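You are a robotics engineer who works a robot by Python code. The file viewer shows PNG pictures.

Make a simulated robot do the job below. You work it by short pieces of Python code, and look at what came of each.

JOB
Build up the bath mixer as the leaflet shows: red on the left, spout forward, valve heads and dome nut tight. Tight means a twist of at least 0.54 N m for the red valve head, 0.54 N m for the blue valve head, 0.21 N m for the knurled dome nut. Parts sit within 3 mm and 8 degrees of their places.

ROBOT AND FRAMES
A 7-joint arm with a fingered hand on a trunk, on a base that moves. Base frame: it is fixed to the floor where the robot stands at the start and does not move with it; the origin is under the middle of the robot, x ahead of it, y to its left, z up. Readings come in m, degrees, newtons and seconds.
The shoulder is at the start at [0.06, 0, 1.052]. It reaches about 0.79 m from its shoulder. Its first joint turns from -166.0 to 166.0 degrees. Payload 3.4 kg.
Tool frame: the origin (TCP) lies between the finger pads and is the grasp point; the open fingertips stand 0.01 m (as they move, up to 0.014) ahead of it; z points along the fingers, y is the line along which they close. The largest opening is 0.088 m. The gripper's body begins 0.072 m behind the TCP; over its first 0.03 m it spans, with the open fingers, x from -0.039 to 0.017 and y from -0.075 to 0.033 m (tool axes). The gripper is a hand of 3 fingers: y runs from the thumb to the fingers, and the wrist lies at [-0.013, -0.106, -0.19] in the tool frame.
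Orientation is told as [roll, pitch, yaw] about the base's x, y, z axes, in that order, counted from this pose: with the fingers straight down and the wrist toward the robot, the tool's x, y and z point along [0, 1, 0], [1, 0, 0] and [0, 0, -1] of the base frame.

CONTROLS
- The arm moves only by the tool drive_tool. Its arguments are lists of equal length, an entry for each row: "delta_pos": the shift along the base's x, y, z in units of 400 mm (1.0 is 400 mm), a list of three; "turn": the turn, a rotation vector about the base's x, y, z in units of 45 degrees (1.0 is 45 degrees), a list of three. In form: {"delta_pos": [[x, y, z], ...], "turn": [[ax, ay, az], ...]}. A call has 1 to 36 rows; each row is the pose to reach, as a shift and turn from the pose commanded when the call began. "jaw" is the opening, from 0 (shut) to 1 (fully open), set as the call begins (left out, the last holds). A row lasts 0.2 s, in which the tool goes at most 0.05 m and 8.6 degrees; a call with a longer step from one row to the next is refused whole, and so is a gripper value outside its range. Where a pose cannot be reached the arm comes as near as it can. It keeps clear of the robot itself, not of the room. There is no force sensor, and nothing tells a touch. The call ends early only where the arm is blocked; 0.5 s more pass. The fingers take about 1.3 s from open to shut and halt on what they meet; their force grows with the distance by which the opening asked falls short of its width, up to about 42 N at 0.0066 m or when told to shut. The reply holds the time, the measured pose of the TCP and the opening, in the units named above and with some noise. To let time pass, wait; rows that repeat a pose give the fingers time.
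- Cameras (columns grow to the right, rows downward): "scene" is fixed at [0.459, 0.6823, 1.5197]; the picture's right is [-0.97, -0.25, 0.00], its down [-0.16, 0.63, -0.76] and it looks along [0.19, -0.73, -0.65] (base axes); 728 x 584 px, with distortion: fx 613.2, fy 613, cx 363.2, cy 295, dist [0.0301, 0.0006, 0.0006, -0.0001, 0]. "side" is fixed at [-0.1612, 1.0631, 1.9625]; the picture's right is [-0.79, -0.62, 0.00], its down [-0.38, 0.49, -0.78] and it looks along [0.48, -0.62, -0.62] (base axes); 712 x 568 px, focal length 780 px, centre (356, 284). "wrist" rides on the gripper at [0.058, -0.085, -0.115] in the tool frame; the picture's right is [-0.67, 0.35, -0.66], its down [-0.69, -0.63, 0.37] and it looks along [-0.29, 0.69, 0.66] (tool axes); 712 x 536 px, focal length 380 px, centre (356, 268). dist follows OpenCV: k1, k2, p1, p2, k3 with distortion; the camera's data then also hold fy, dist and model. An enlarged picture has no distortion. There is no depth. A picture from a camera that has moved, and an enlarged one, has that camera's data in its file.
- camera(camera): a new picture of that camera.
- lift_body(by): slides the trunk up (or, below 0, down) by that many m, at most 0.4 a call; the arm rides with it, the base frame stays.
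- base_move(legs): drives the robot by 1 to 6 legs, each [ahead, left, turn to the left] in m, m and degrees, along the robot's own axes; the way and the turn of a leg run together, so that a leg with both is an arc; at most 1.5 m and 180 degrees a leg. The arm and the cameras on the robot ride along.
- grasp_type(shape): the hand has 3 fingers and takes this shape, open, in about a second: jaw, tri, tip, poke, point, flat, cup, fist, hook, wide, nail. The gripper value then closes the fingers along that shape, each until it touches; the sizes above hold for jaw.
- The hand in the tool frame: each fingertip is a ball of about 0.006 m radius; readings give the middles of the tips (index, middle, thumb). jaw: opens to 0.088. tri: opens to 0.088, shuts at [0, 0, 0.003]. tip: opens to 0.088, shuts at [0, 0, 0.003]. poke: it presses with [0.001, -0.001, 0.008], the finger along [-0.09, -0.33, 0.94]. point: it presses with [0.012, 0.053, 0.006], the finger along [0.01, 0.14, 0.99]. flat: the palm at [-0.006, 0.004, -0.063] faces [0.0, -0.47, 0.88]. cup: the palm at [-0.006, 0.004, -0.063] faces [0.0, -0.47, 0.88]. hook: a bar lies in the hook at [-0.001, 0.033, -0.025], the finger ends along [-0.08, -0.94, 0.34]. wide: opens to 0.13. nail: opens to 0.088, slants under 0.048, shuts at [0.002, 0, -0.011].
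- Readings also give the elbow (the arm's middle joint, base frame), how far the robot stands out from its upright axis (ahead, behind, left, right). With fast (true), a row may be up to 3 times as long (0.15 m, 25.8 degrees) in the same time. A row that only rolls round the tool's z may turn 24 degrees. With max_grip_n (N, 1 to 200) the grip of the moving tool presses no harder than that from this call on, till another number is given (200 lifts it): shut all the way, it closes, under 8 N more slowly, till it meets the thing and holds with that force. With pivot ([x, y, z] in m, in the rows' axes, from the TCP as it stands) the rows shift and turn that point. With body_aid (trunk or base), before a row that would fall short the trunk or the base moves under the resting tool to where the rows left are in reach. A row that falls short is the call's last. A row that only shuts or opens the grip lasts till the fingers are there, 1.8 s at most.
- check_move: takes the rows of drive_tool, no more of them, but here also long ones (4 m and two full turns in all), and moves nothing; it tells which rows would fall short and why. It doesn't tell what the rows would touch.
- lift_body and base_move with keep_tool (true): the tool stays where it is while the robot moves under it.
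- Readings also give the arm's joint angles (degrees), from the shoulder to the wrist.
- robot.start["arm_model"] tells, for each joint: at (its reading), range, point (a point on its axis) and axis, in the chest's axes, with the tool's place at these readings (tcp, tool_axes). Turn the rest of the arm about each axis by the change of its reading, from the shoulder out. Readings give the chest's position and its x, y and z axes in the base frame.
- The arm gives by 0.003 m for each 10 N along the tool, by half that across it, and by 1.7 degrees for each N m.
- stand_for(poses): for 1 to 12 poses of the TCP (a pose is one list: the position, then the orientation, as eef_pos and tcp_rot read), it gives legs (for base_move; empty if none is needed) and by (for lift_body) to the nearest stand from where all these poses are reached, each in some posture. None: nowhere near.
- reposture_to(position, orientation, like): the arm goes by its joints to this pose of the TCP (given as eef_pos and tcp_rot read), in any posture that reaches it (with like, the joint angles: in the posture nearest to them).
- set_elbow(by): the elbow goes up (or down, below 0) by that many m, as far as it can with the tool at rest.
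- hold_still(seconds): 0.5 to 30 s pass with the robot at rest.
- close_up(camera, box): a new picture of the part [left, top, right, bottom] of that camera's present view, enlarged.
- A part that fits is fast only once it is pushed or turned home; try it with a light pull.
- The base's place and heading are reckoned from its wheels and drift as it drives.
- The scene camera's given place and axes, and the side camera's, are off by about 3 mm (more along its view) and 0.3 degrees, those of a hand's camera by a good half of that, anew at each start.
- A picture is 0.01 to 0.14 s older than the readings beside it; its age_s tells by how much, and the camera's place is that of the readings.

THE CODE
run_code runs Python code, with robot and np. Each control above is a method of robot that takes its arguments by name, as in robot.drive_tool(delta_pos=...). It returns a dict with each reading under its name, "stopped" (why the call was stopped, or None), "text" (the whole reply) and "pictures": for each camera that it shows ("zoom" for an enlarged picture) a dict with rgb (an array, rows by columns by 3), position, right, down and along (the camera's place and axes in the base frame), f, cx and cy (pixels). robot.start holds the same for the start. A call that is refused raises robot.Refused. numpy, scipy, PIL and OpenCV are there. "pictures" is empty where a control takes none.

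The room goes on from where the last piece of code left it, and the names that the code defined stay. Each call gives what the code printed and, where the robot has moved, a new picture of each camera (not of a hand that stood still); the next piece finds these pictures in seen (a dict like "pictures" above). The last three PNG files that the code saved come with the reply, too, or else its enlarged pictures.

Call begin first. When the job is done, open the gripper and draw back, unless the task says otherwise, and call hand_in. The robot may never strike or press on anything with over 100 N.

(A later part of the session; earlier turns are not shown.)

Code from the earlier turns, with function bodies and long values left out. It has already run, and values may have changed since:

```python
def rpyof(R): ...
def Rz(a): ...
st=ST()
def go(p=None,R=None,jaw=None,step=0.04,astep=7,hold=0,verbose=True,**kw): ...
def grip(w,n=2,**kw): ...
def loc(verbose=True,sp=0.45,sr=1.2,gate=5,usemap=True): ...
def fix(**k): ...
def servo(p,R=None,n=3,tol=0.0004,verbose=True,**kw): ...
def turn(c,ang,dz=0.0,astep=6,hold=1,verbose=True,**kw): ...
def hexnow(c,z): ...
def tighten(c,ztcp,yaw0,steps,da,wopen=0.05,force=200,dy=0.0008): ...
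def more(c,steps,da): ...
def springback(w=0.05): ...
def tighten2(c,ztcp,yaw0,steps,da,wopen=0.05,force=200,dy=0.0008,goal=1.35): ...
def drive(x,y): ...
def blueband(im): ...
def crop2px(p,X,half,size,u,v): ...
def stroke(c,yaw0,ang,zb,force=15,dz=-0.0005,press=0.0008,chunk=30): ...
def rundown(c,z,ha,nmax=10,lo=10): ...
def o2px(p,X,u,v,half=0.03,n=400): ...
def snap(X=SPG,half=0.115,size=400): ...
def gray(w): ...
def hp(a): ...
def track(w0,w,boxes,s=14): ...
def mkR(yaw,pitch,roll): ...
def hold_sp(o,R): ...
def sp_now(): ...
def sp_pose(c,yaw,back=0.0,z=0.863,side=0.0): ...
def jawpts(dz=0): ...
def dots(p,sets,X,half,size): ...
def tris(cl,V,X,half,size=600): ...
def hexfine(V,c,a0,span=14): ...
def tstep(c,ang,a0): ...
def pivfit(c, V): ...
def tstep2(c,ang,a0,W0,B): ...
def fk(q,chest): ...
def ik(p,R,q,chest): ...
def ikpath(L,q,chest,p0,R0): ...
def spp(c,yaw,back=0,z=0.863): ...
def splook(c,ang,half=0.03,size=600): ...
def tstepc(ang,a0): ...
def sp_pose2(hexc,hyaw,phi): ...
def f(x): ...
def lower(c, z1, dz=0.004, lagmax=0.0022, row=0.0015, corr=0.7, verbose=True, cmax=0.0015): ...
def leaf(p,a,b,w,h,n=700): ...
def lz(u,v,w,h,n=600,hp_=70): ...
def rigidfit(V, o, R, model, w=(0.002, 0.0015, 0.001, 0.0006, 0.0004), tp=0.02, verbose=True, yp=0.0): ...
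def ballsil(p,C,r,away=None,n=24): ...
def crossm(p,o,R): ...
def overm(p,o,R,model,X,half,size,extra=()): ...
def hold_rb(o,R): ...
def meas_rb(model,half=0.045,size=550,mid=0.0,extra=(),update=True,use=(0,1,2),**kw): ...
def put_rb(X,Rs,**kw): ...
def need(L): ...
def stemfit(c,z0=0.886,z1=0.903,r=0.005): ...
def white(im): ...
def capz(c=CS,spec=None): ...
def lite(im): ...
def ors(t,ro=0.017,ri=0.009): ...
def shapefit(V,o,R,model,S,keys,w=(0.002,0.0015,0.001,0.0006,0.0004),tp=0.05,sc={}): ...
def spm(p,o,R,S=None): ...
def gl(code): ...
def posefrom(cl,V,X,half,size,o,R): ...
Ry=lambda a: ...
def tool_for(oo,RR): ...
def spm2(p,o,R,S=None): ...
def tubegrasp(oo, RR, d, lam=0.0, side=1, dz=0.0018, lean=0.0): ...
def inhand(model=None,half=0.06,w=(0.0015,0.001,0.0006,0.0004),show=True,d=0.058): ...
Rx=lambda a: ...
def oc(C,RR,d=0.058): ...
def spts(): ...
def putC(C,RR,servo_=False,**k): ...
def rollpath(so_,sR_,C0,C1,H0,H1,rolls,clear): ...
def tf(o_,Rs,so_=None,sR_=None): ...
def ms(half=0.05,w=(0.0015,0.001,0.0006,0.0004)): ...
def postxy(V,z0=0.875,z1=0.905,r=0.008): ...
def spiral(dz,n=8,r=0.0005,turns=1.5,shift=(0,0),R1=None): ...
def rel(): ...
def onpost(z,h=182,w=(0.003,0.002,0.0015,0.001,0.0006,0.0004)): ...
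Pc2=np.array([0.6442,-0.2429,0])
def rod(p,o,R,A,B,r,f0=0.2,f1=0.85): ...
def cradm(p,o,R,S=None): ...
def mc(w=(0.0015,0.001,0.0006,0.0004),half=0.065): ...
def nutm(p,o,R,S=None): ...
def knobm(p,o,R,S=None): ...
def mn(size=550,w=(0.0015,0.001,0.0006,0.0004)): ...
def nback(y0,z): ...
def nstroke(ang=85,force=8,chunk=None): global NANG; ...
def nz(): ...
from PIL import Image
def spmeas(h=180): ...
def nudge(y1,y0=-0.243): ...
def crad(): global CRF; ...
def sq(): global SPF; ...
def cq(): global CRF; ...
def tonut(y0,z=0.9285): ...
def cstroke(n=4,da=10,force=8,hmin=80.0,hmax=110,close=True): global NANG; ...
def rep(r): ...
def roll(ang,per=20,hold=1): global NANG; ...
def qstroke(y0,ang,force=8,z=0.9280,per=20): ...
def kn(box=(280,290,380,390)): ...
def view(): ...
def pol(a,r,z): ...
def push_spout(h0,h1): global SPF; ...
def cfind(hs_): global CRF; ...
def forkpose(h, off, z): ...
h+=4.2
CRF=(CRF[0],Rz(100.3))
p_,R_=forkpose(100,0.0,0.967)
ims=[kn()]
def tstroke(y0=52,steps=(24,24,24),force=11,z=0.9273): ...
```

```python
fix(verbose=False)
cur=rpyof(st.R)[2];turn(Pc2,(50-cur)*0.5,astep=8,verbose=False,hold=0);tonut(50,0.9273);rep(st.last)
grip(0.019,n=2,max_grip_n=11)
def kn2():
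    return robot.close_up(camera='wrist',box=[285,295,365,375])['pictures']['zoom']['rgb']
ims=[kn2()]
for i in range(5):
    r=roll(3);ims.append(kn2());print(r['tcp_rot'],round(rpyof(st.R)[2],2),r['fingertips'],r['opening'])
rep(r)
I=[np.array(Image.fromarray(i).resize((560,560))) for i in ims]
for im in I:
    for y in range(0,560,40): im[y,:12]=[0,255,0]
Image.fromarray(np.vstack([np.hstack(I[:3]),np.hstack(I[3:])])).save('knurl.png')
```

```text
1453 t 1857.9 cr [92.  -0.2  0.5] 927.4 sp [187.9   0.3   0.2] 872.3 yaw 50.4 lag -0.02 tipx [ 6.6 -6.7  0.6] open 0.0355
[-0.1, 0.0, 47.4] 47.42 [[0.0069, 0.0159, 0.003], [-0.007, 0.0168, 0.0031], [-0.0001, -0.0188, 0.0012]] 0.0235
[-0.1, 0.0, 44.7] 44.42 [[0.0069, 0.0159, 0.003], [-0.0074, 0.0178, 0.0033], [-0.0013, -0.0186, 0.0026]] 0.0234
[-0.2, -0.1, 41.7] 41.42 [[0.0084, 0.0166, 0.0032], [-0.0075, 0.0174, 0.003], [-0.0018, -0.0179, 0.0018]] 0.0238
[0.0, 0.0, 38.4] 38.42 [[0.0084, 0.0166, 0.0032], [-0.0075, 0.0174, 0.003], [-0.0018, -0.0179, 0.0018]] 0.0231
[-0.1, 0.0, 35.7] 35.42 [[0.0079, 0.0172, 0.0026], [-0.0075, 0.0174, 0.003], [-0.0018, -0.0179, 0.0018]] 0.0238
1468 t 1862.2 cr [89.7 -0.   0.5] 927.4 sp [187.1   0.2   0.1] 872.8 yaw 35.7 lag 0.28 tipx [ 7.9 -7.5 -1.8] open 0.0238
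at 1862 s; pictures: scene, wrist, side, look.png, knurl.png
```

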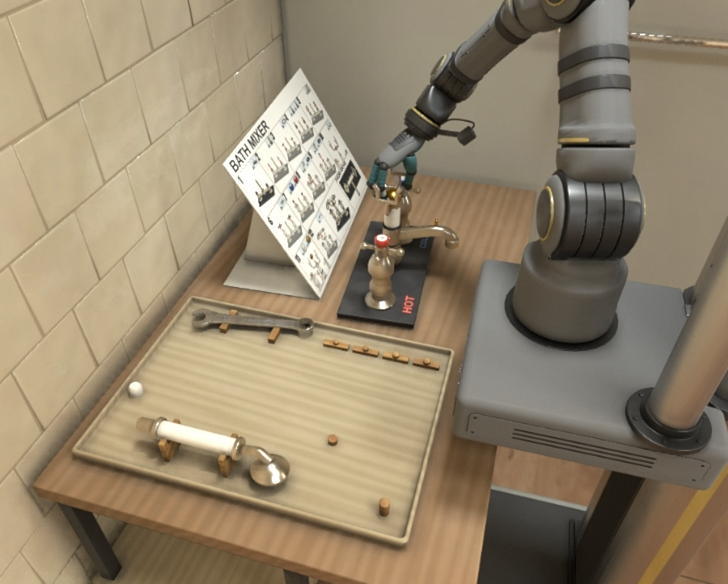

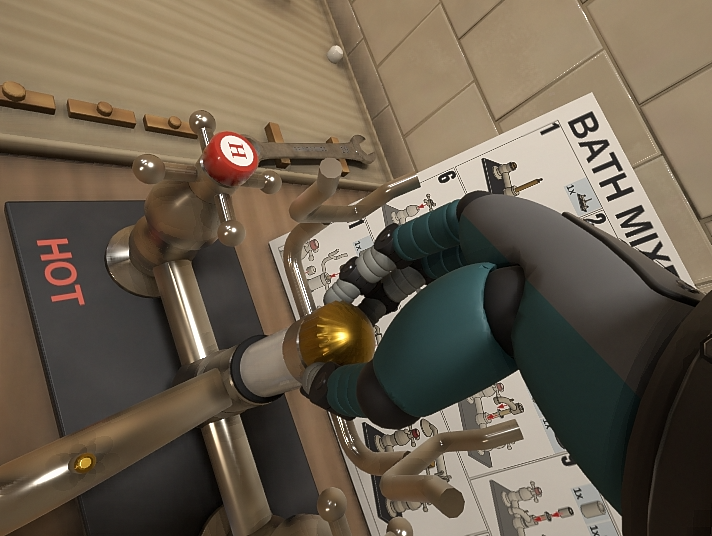

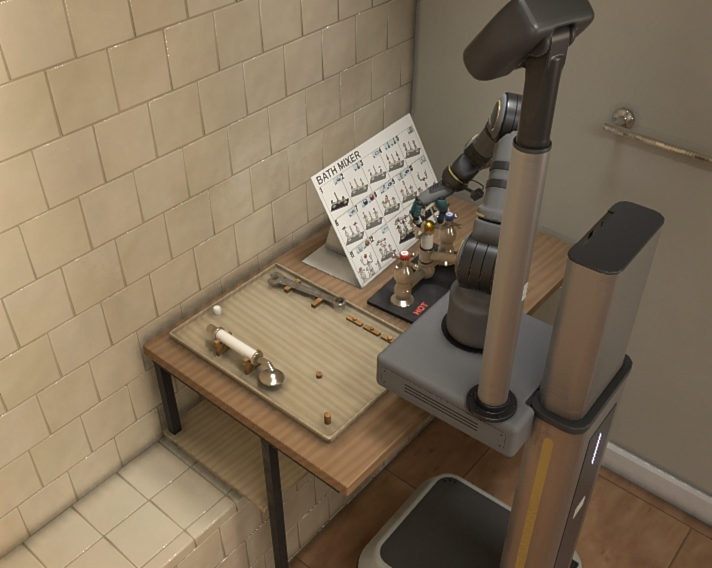

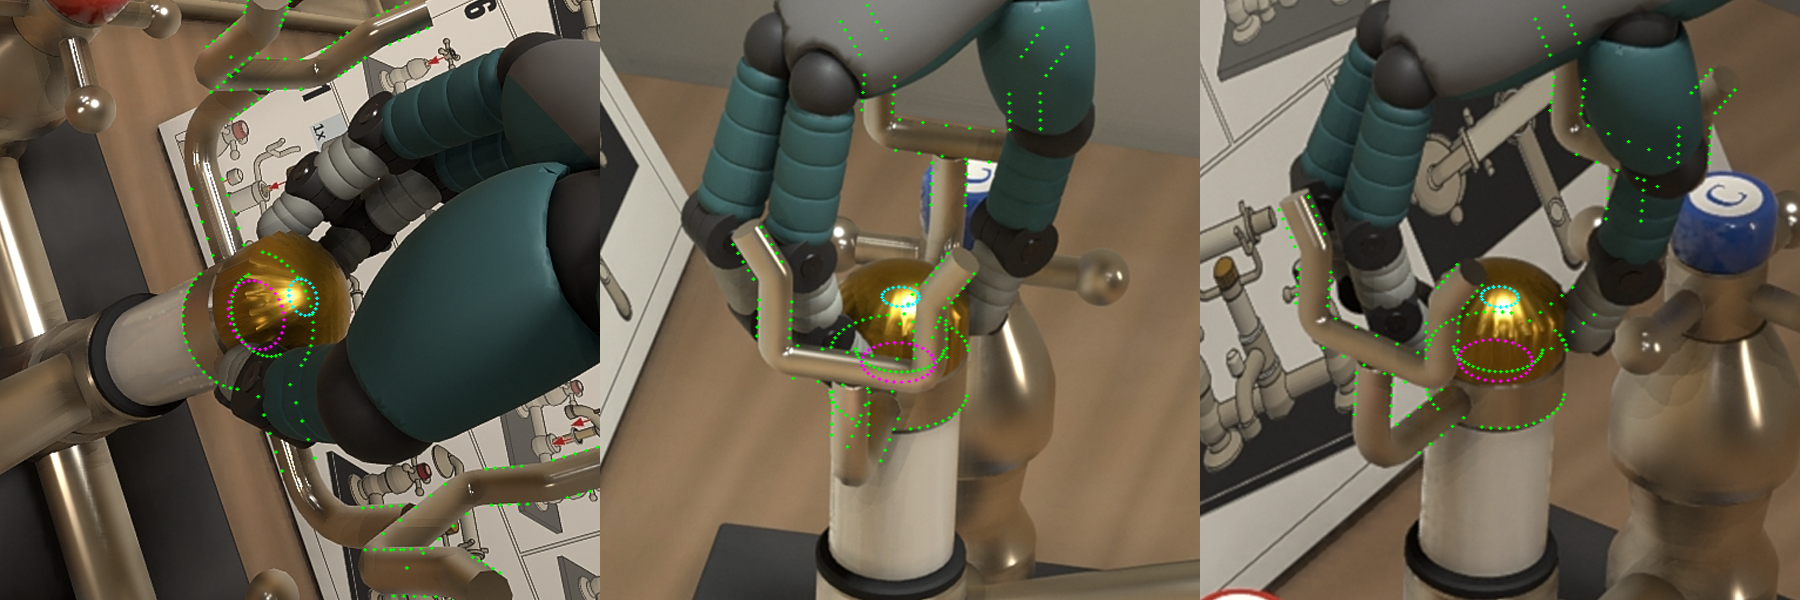

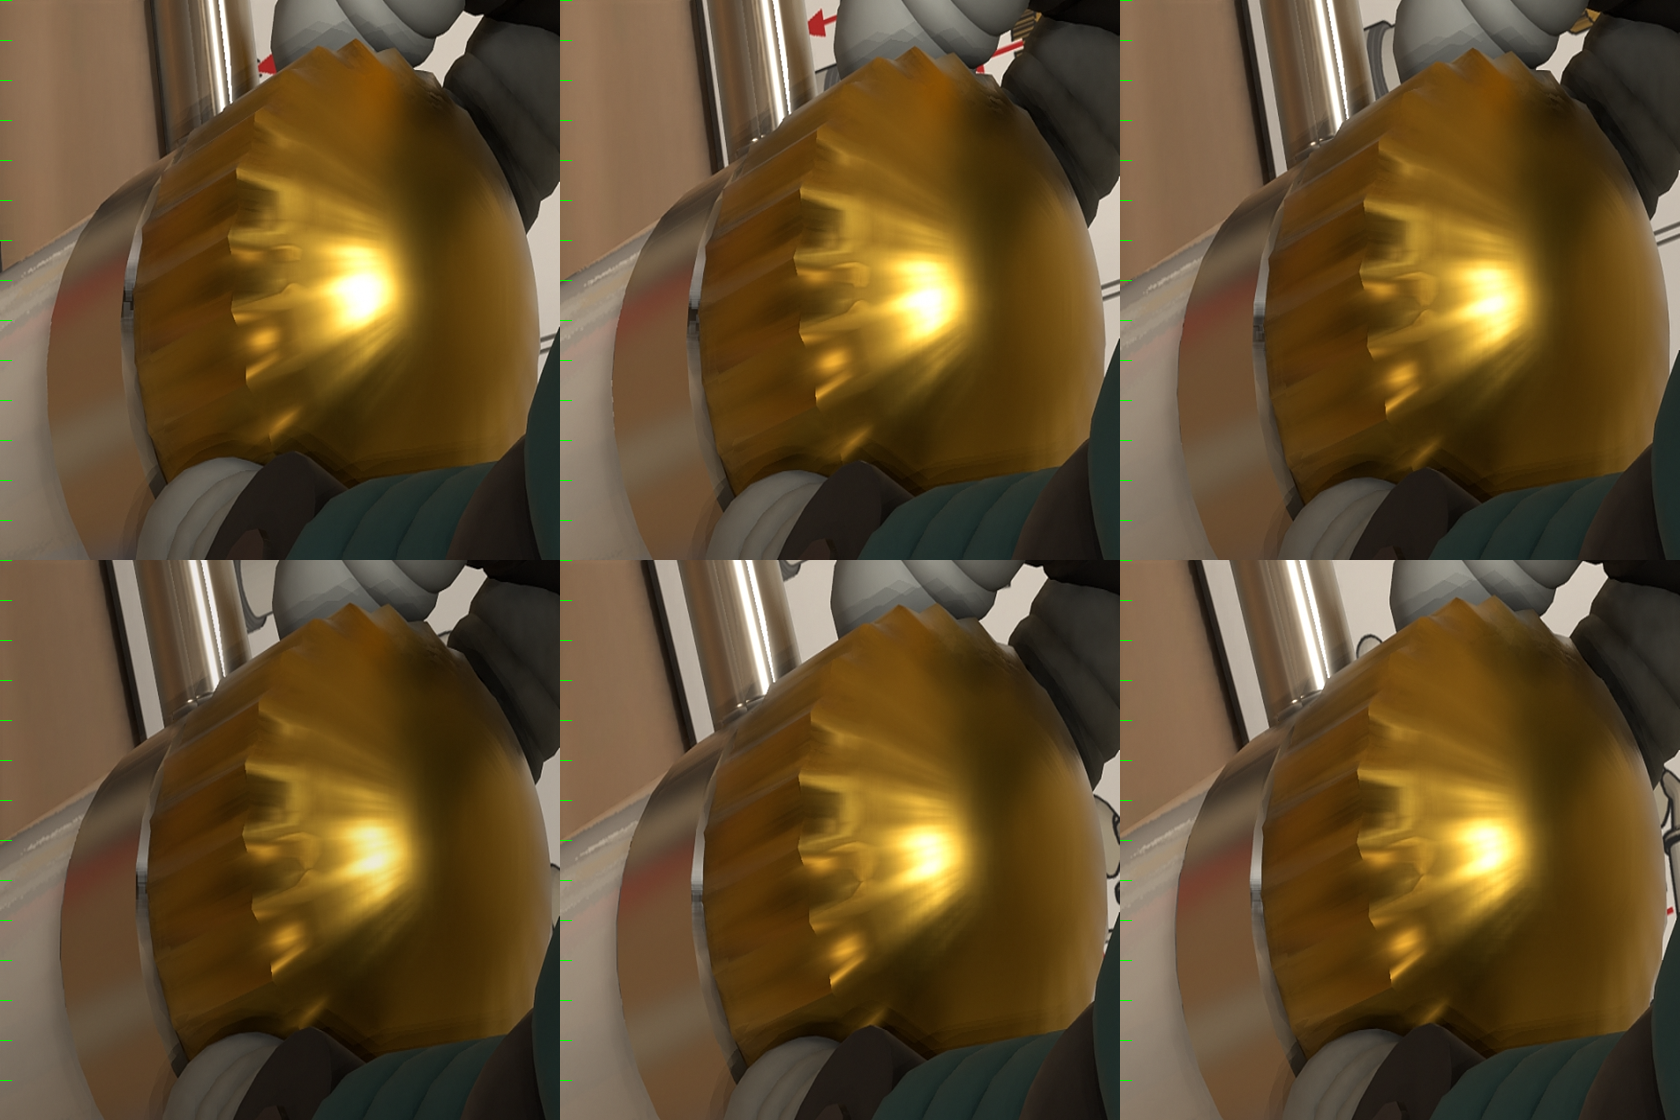

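```python
def yawcam(n=3):
    a=[]
    for i in range(n):
        loc(verbose=False);a.append(rpyof(st.mR)[2])
    return np.array(a)
a=yawcam();k0=kn2();r=grip(0.036,n=3);b=yawcam();k1=kn2()
print(a,b,(a.mean()-b.mean())/1.7,r['tcp_rot'],rpyof(st.R))
Image.fromarray(np.hstack([np.array(Image.fromarray(i).resize((560,560))) for i in (k0,k1)])).save('knurl.png')
```

```text
[35.9828 35.9859 35.9804] [35.4831 35.4643 35.4658] 0.3011857723421689 [-0.1, 0.0, 35.4] [-0.0888  0.0265 35.417 ]
at 1864 s; pictures: scene, wrist, side, knurl.png
```

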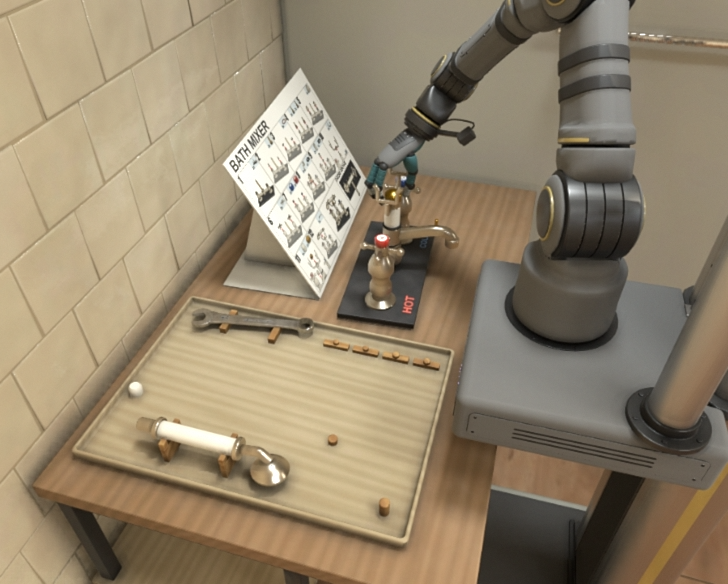

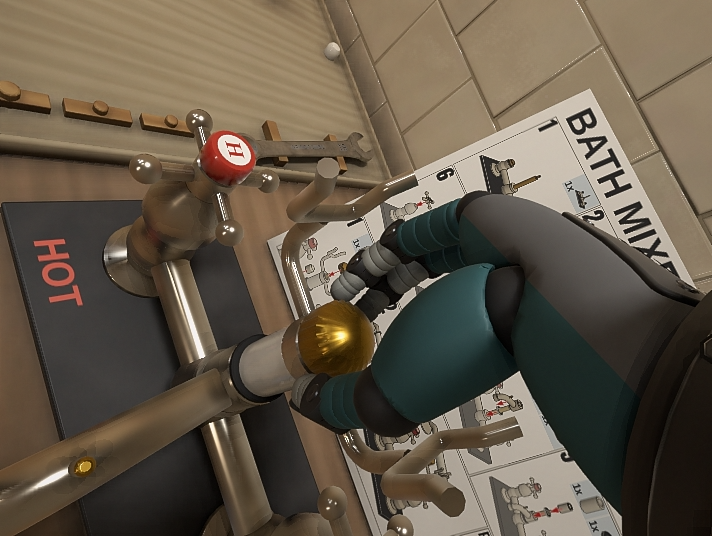

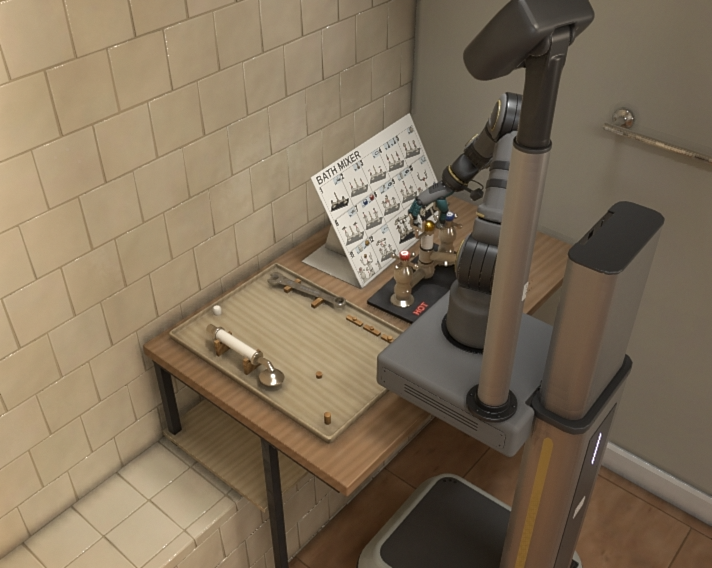

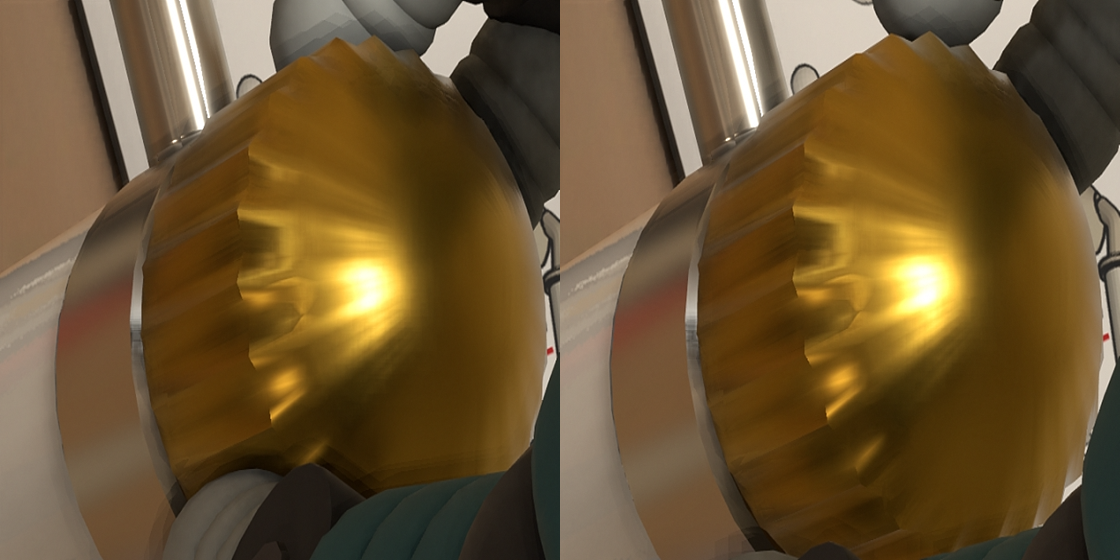

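```python
fix(verbose=False);go(st.p+[0,0,0.085],step=0.02,verbose=False)
def push_cradle(h0,target,step=2.5,nmax=12):
    global CRF
    grip(0.072,n=2)
    p_,R_=forkpose(h0,0.0,1.02);go(p_,R_,verbose=False);servo(p_,R_,n=2,verbose=False)
    p_,R_=forkpose(h0,0.0,0.967);servo(p_,R_,n=2,step=0.012,verbose=False);e,z=cq()
    h=e[0]+9;p_,R_=forkpose(h,-0.008,0.967);go(p_,R_,step=0.004,astep=3,hold=1,verbose=False);e,z=cq()
    for i in range(nmax):
        d=min(step,max(0.7,target-e[0]));h+=d;p_,R_=forkpose(h,-0.008,0.967);r=go(p_,R_,hold=1,verbose=False)
        e,z=cq();s,_=sq();print(round(h,1),np.round(e,1),np.round(s,1),np.round((st.mp-st.p)*1e3,1),np.round(np.array(r['fingertips'])[:2,:2].ravel()*1e3,1))
        if e[0]>target-0.4 or h-e[0]>22: break
    p_,R_=forkpose(h-6,-0.004,0.967);go(p_,R_,verbose=False)
    p_,R_=forkpose(e[0],0.0,0.967);go(p_,R_,hold=1,verbose=False)
    go(st.p+[0,0,0.055],step=0.02,verbose=False);fix(verbose=False);grip(0.036,n=2)
push_cradle(89.7,101)
hc,hs=view()
```

```text
101.6 [90.  -0.5  0.5] [187.7   0.5   0.3] [ 0.2 -0.7  0.4] [ 7.3 41.1 -7.  42.2]
104.1 [91.4 -0.3  0.4] [188.    0.5   0.3] [0.2 0.3 0.1] [ 7.3 41.1 -7.  42.6]
106.6 [93.2 -0.5  0.4] [188.3   0.5   0.5] [ 0.7  0.1 -0.1] [ 7.3 41.1 -7.  42.6]
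109.1 [95.1 -0.2  0.2] [188.7   0.5   0.6] [ 0.8  0.4 -0.4] [ 7.3 41.1 -7.  42.6]
111.6 [96.9 -0.3  0.3] [189.1   0.5   0.4] [ 1.4  0.2 -0.2] [ 7.3 41.1 -7.  42.6]
114.1 [98.7 -0.4  0.2] [189.5   0.5   0.4] [ 1.5  0.5 -0.2] [ 7.3 41.1 -7.  42.6]
116.3 [101.5  -0.3   0.1] [190.    0.4   0.4] [ 1.3  0.4 -0.3] [ 7.3 41.1 -7.  42.6]
VIEW cradle [102.09  -0.51  -0.02] 927.1 spout [190.13   0.42   0.41] 872.3
at 1883 s; pictures: scene, wrist, side, look.png
```

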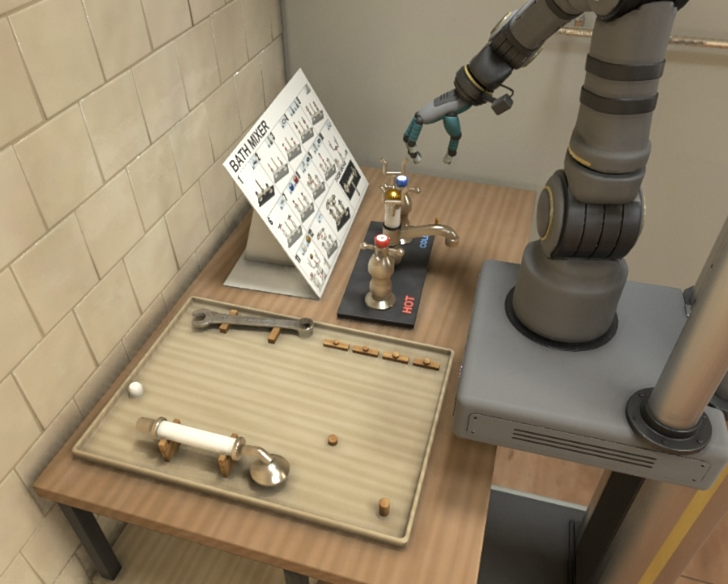

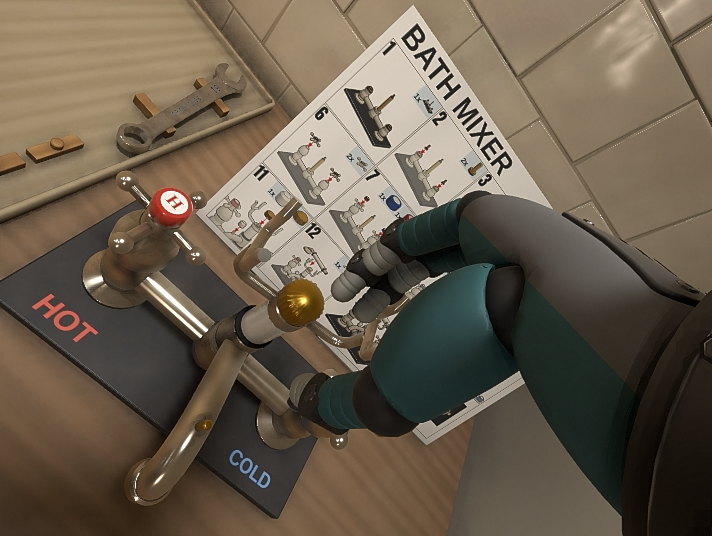

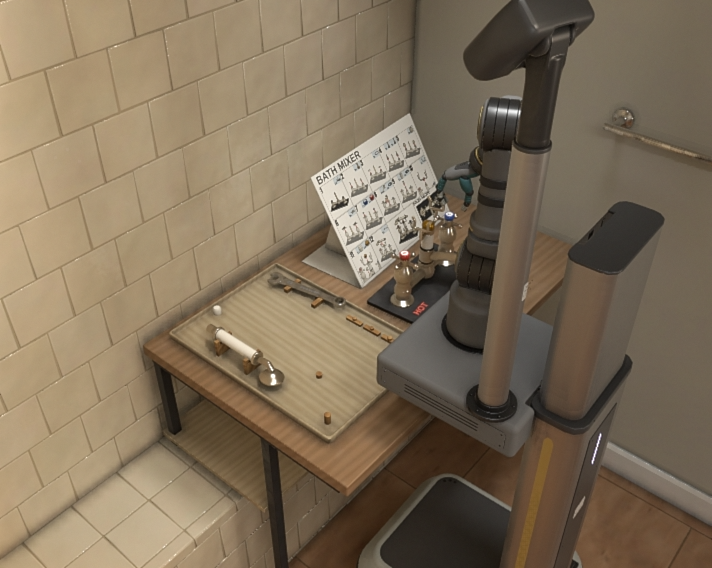

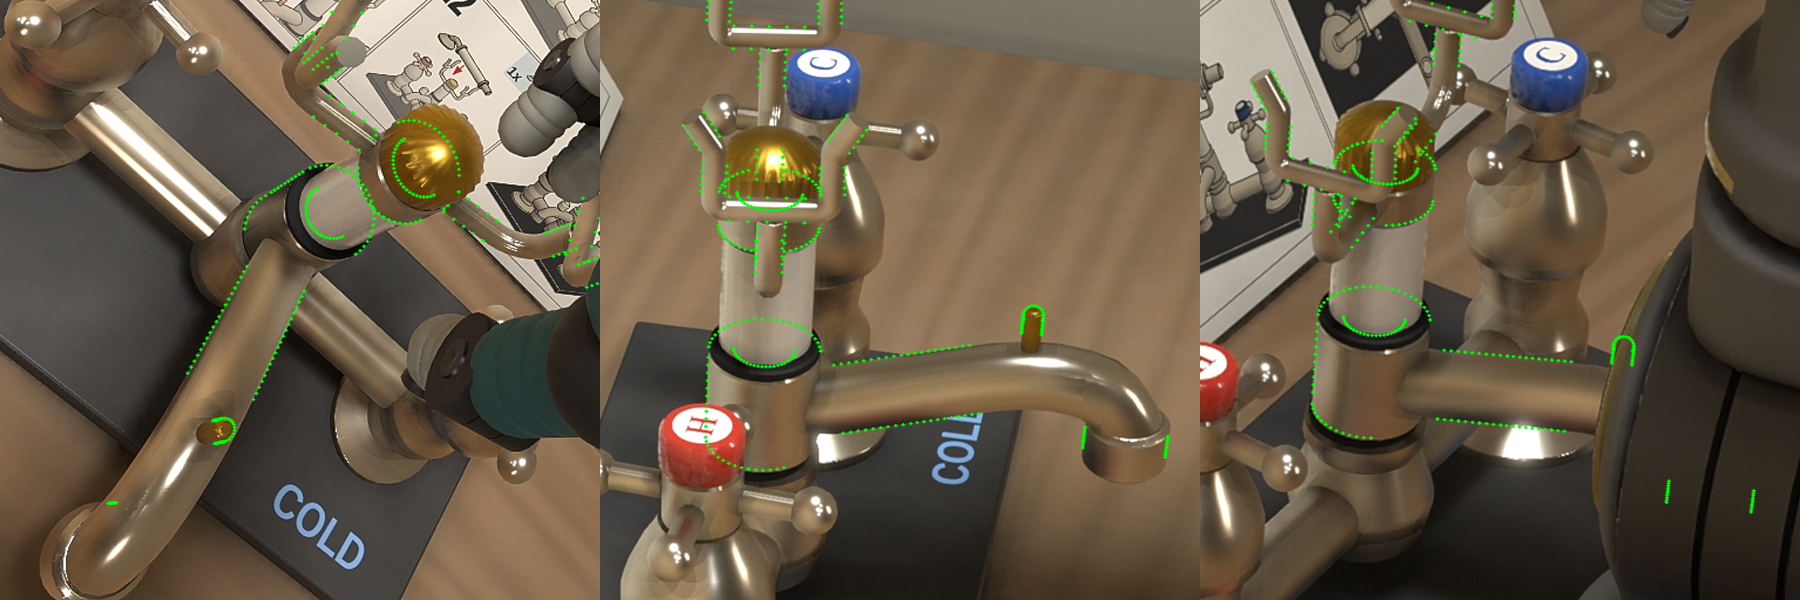

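```python
tonut(55,0.9273);rep(st.last)
grip(0.019,n=2,max_grip_n=15)
def lagcam():
    loc(verbose=False);return rpyof(st.mR)[2]-rpyof(st.R)[2]
l0=lagcam();ims=[kn2()]
for i in range(7):
    r=roll(5,2.6);ims.append(kn2());print('lagcam %.2f'%(lagcam()-l0),end=' ');rep(r)
I=[np.array(Image.fromarray(i).resize((450,450))) for i in ims]
for im in I:
    for y in range(0,450,30): im[y,:12]=[0,255,0]
Image.fromarray(np.vstack([np.hstack(I[:4]),np.hstack(I[4:])])).save('knurl.png')
```

```text
1468 t 1889.0 cr [102.1  -0.1   0.6] 927.4 sp [190.3   0.4   0.5] 872.1 yaw 55.1 lag 0.03 tipx [ 6.8 -6.9 -0.2] open 0.0366
lagcam 0.14 1473 t 1891.2 cr [102.2   0.    0.7] 927.1 sp [190.2   0.3   0.4] 872.6 yaw 49.9 lag -0.17 tipx [ 7.8 -7.1 -0.9] open 0.0233
lagcam 0.10 1478 t 1892.0 cr [101.5  -0.3   0.3] 927.3 sp [190.1   0.2   0.4] 872.2 yaw 45.0 lag -0.07 tipx [ 8.5 -7.1 -1.6] open 0.0229
lagcam -0.08 1483 t 1893.0 cr [98.2 -0.3  0.3] 927.4 sp [189.4   0.2   0.4] 872.3 yaw 39.9 lag -0.17 tipx [ 8.5 -7.1 -1.3] open 0.0225
lagcam 0.24 1488 t 1893.9 cr [97.1  0.1  0.7] 926.8 sp [189.    0.2   0.1] 872.6 yaw 35.1 lag 0.03 tipx [ 7.8 -7.1 -0.1] open 0.0223
lagcam 0.50 1493 t 1894.7 cr [96.6 -0.3  0.5] 927.4 sp [188.9   0.1   0.1] 872.6 yaw 30.2 lag 0.13 tipx [ 6.9 -8.3  1.1] open 0.0228
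lagcam 0.46 1498 t 1895.4 cr [96.  -0.8  0.5] 927.2 sp [188.6  -0.1  -0.2] 872.5 yaw 25.2 lag 0.13 tipx [ 6.9 -8.1  1.1] open 0.0228
lagcam 0.43 1503 t 1896.1 cr [95.2 -0.6  0.5] 927.2 sp [189.    0.1   0.5] 872.5 yaw 20.2 lag 0.13 tipx [ 6.9 -8.1  1.1] open 0.0229
at 1896 s; pictures: scene, wrist, side, look.png, knurl.png
```

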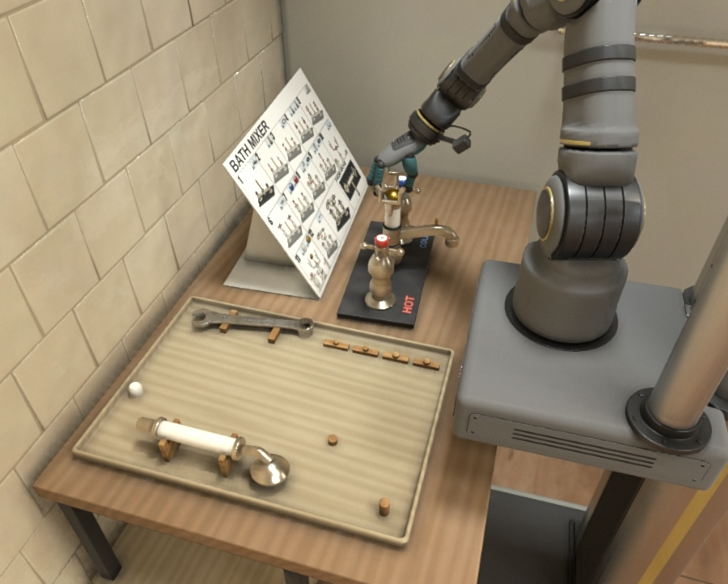

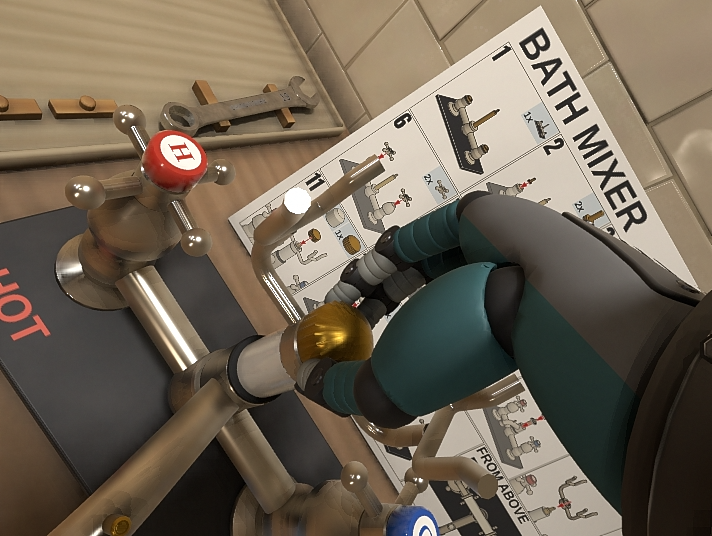

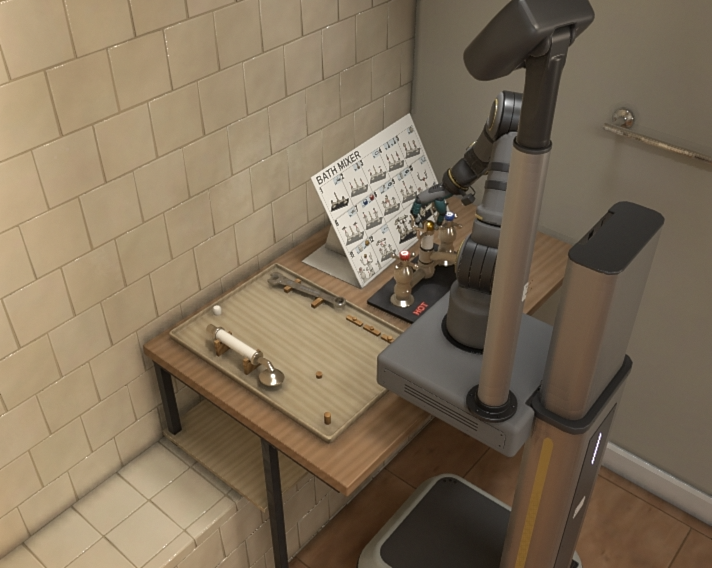

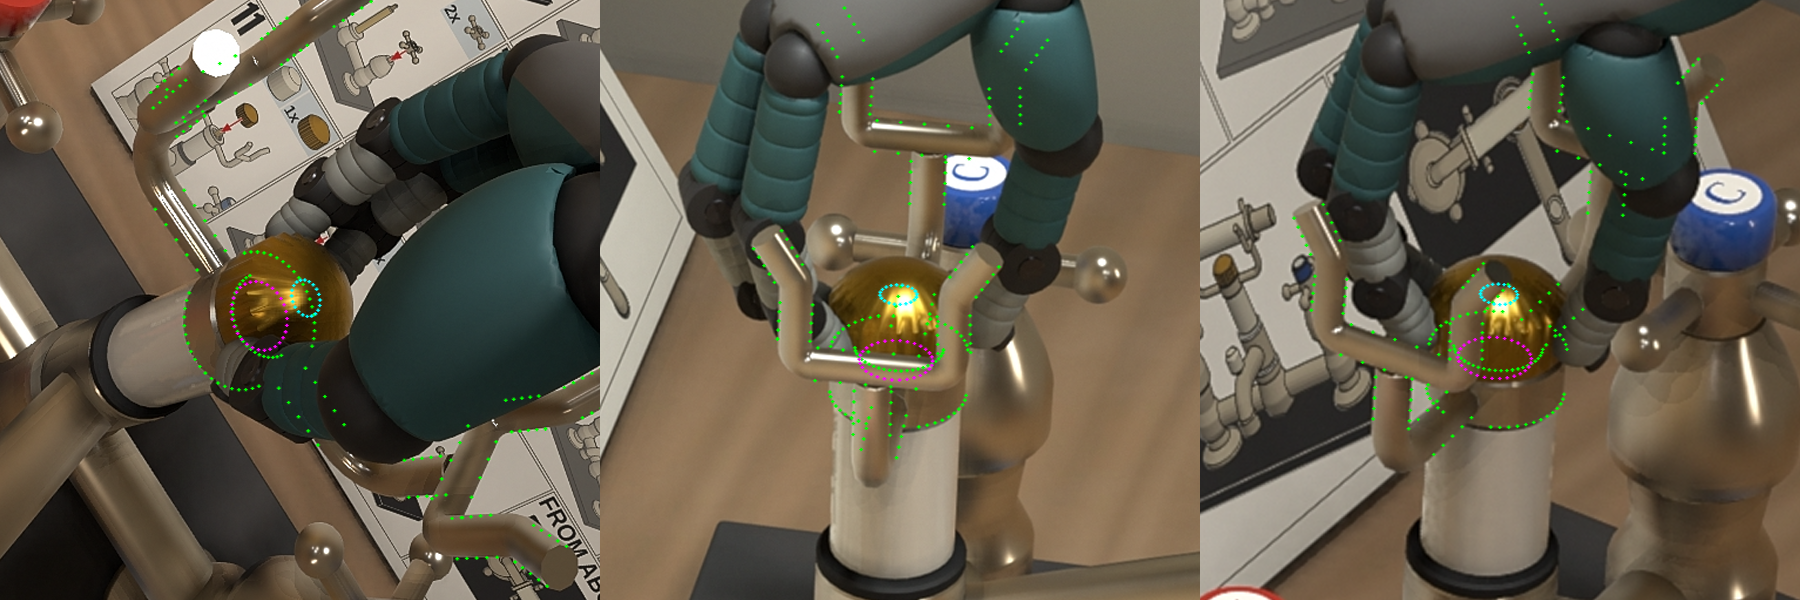

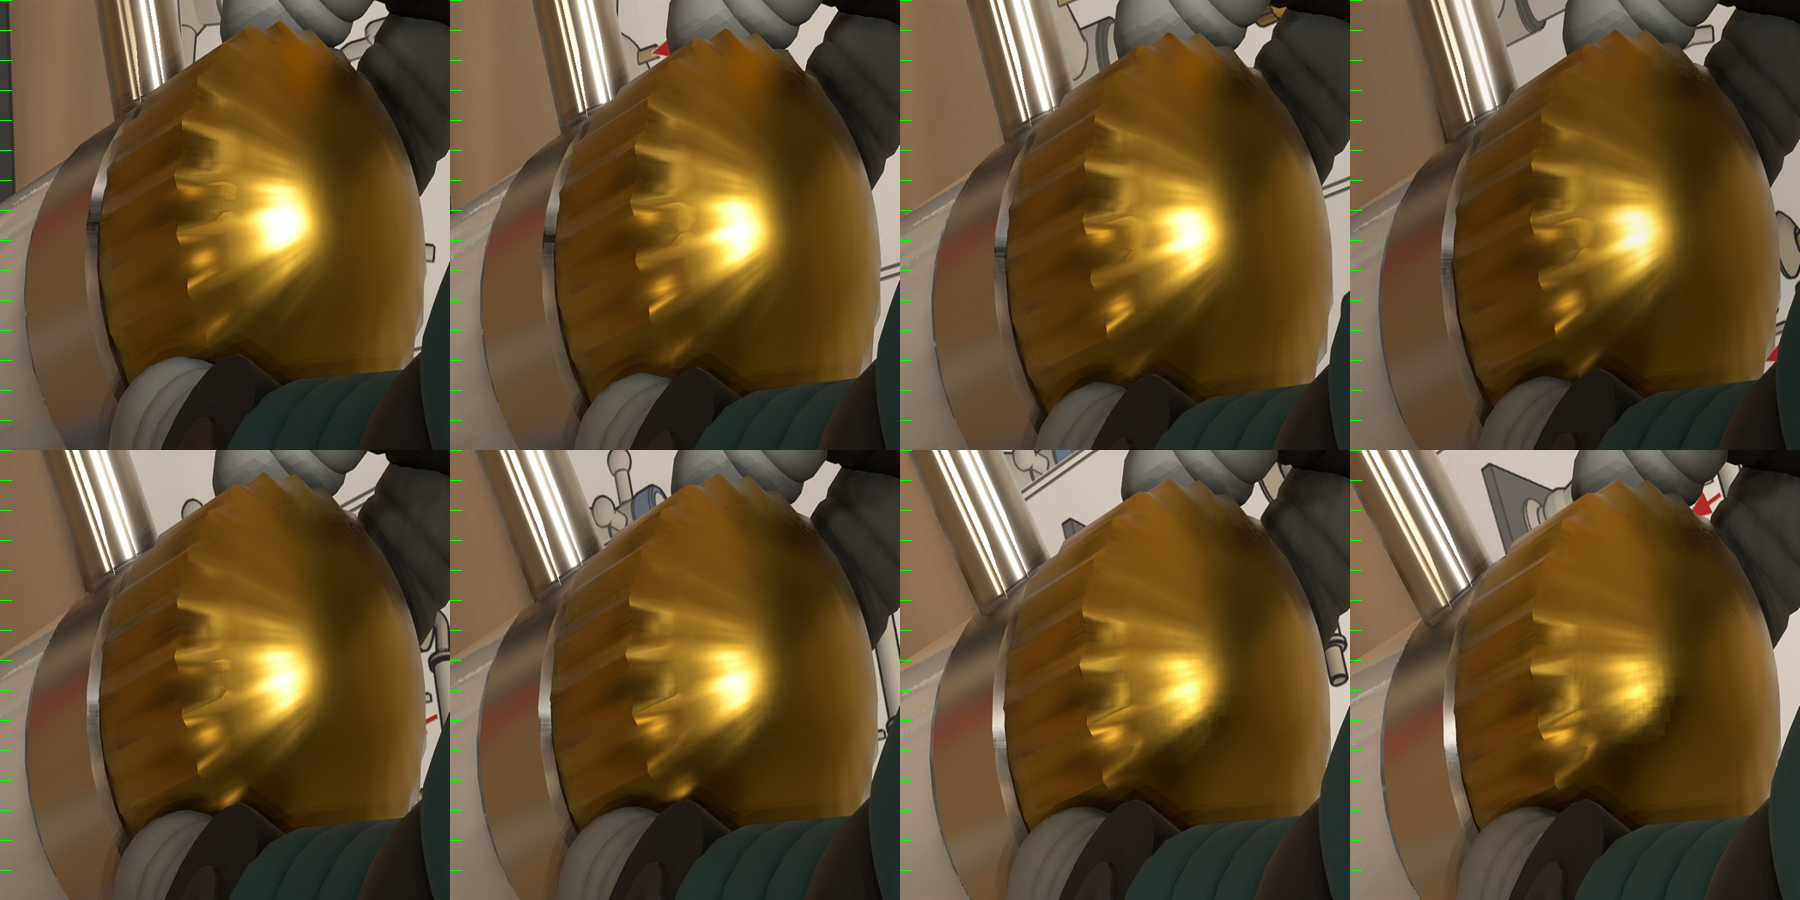

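```python
ims=[kn2()]
r=roll(22,24);ims.append(kn2());print('lagcam %.2f'%(lagcam()-l0),end=' ');rep(r)
for i in range(4):
    r=roll(4,2.1);ims.append(kn2());print('lagcam %.2f'%(lagcam()-l0),end=' ');rep(r)
a=yawcam();y1=st.last['tcp_rot'][2];r=grip(0.036,n=3);b=yawcam();ims.append(kn2());print('springback cam',a.mean()-b.mean(),'reading',y1-r['tcp_rot'][2]);ims.append(ims[-1])
I=[np.array(Image.fromarray(i).resize((450,450))) for i in ims]
for im in I:
    for y in range(0,450,30): im[y,:12]=[0,255,0]
Image.fromarray(np.vstack([np.hstack(I[:4]),np.hstack(I[4:])])).save('knurl.png')
```

```text
lagcam 0.17 1525 t 1897.0 cr [94.7 -0.4  0.3] 927.2 sp [189.3   0.1   1.1] 872.4 yaw -1.9 lag 0.03 tipx [ 7.8 -7.2  3.5] open 0.0228
lagcam 0.34 1529 t 1897.8 cr [94.4 -0.6  0.3] 927.2 sp [189.1   0.1   0.7] 872.6 yaw -5.8 lag 0.13 tipx [ 7.9 -7.8  0.4] open 0.023
lagcam 0.89 1533 t 1898.4 cr [93.9 -0.6  0.2] 927.5 sp [189.1  -0.    1.3] 872.8 yaw -9.6 lag 0.33 tipx [ 7.5 -7.8 -0.4] open 0.023
lagcam 0.47 1537 t 1899.2 cr [93.4 -0.5  0.3] 927.2 sp [189.1   0.1   0.7] 872.6 yaw -13.7 lag 0.23 tipx [ 7.5 -7.8 -0.4] open 0.023
lagcam 0.62 1541 t 1900.0 cr [92.7 -0.4  0.2] 927.0 sp [189.1   0.1   1. ] 872.4 yaw -17.5 lag 0.43 tipx [ 8.  -7.8 -1.5] open 0.023
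springback cam 0.5860609023093062 reading 0.3999999999999986
at 1902 s; pictures: scene, wrist, side, look.png, knurl.png
```

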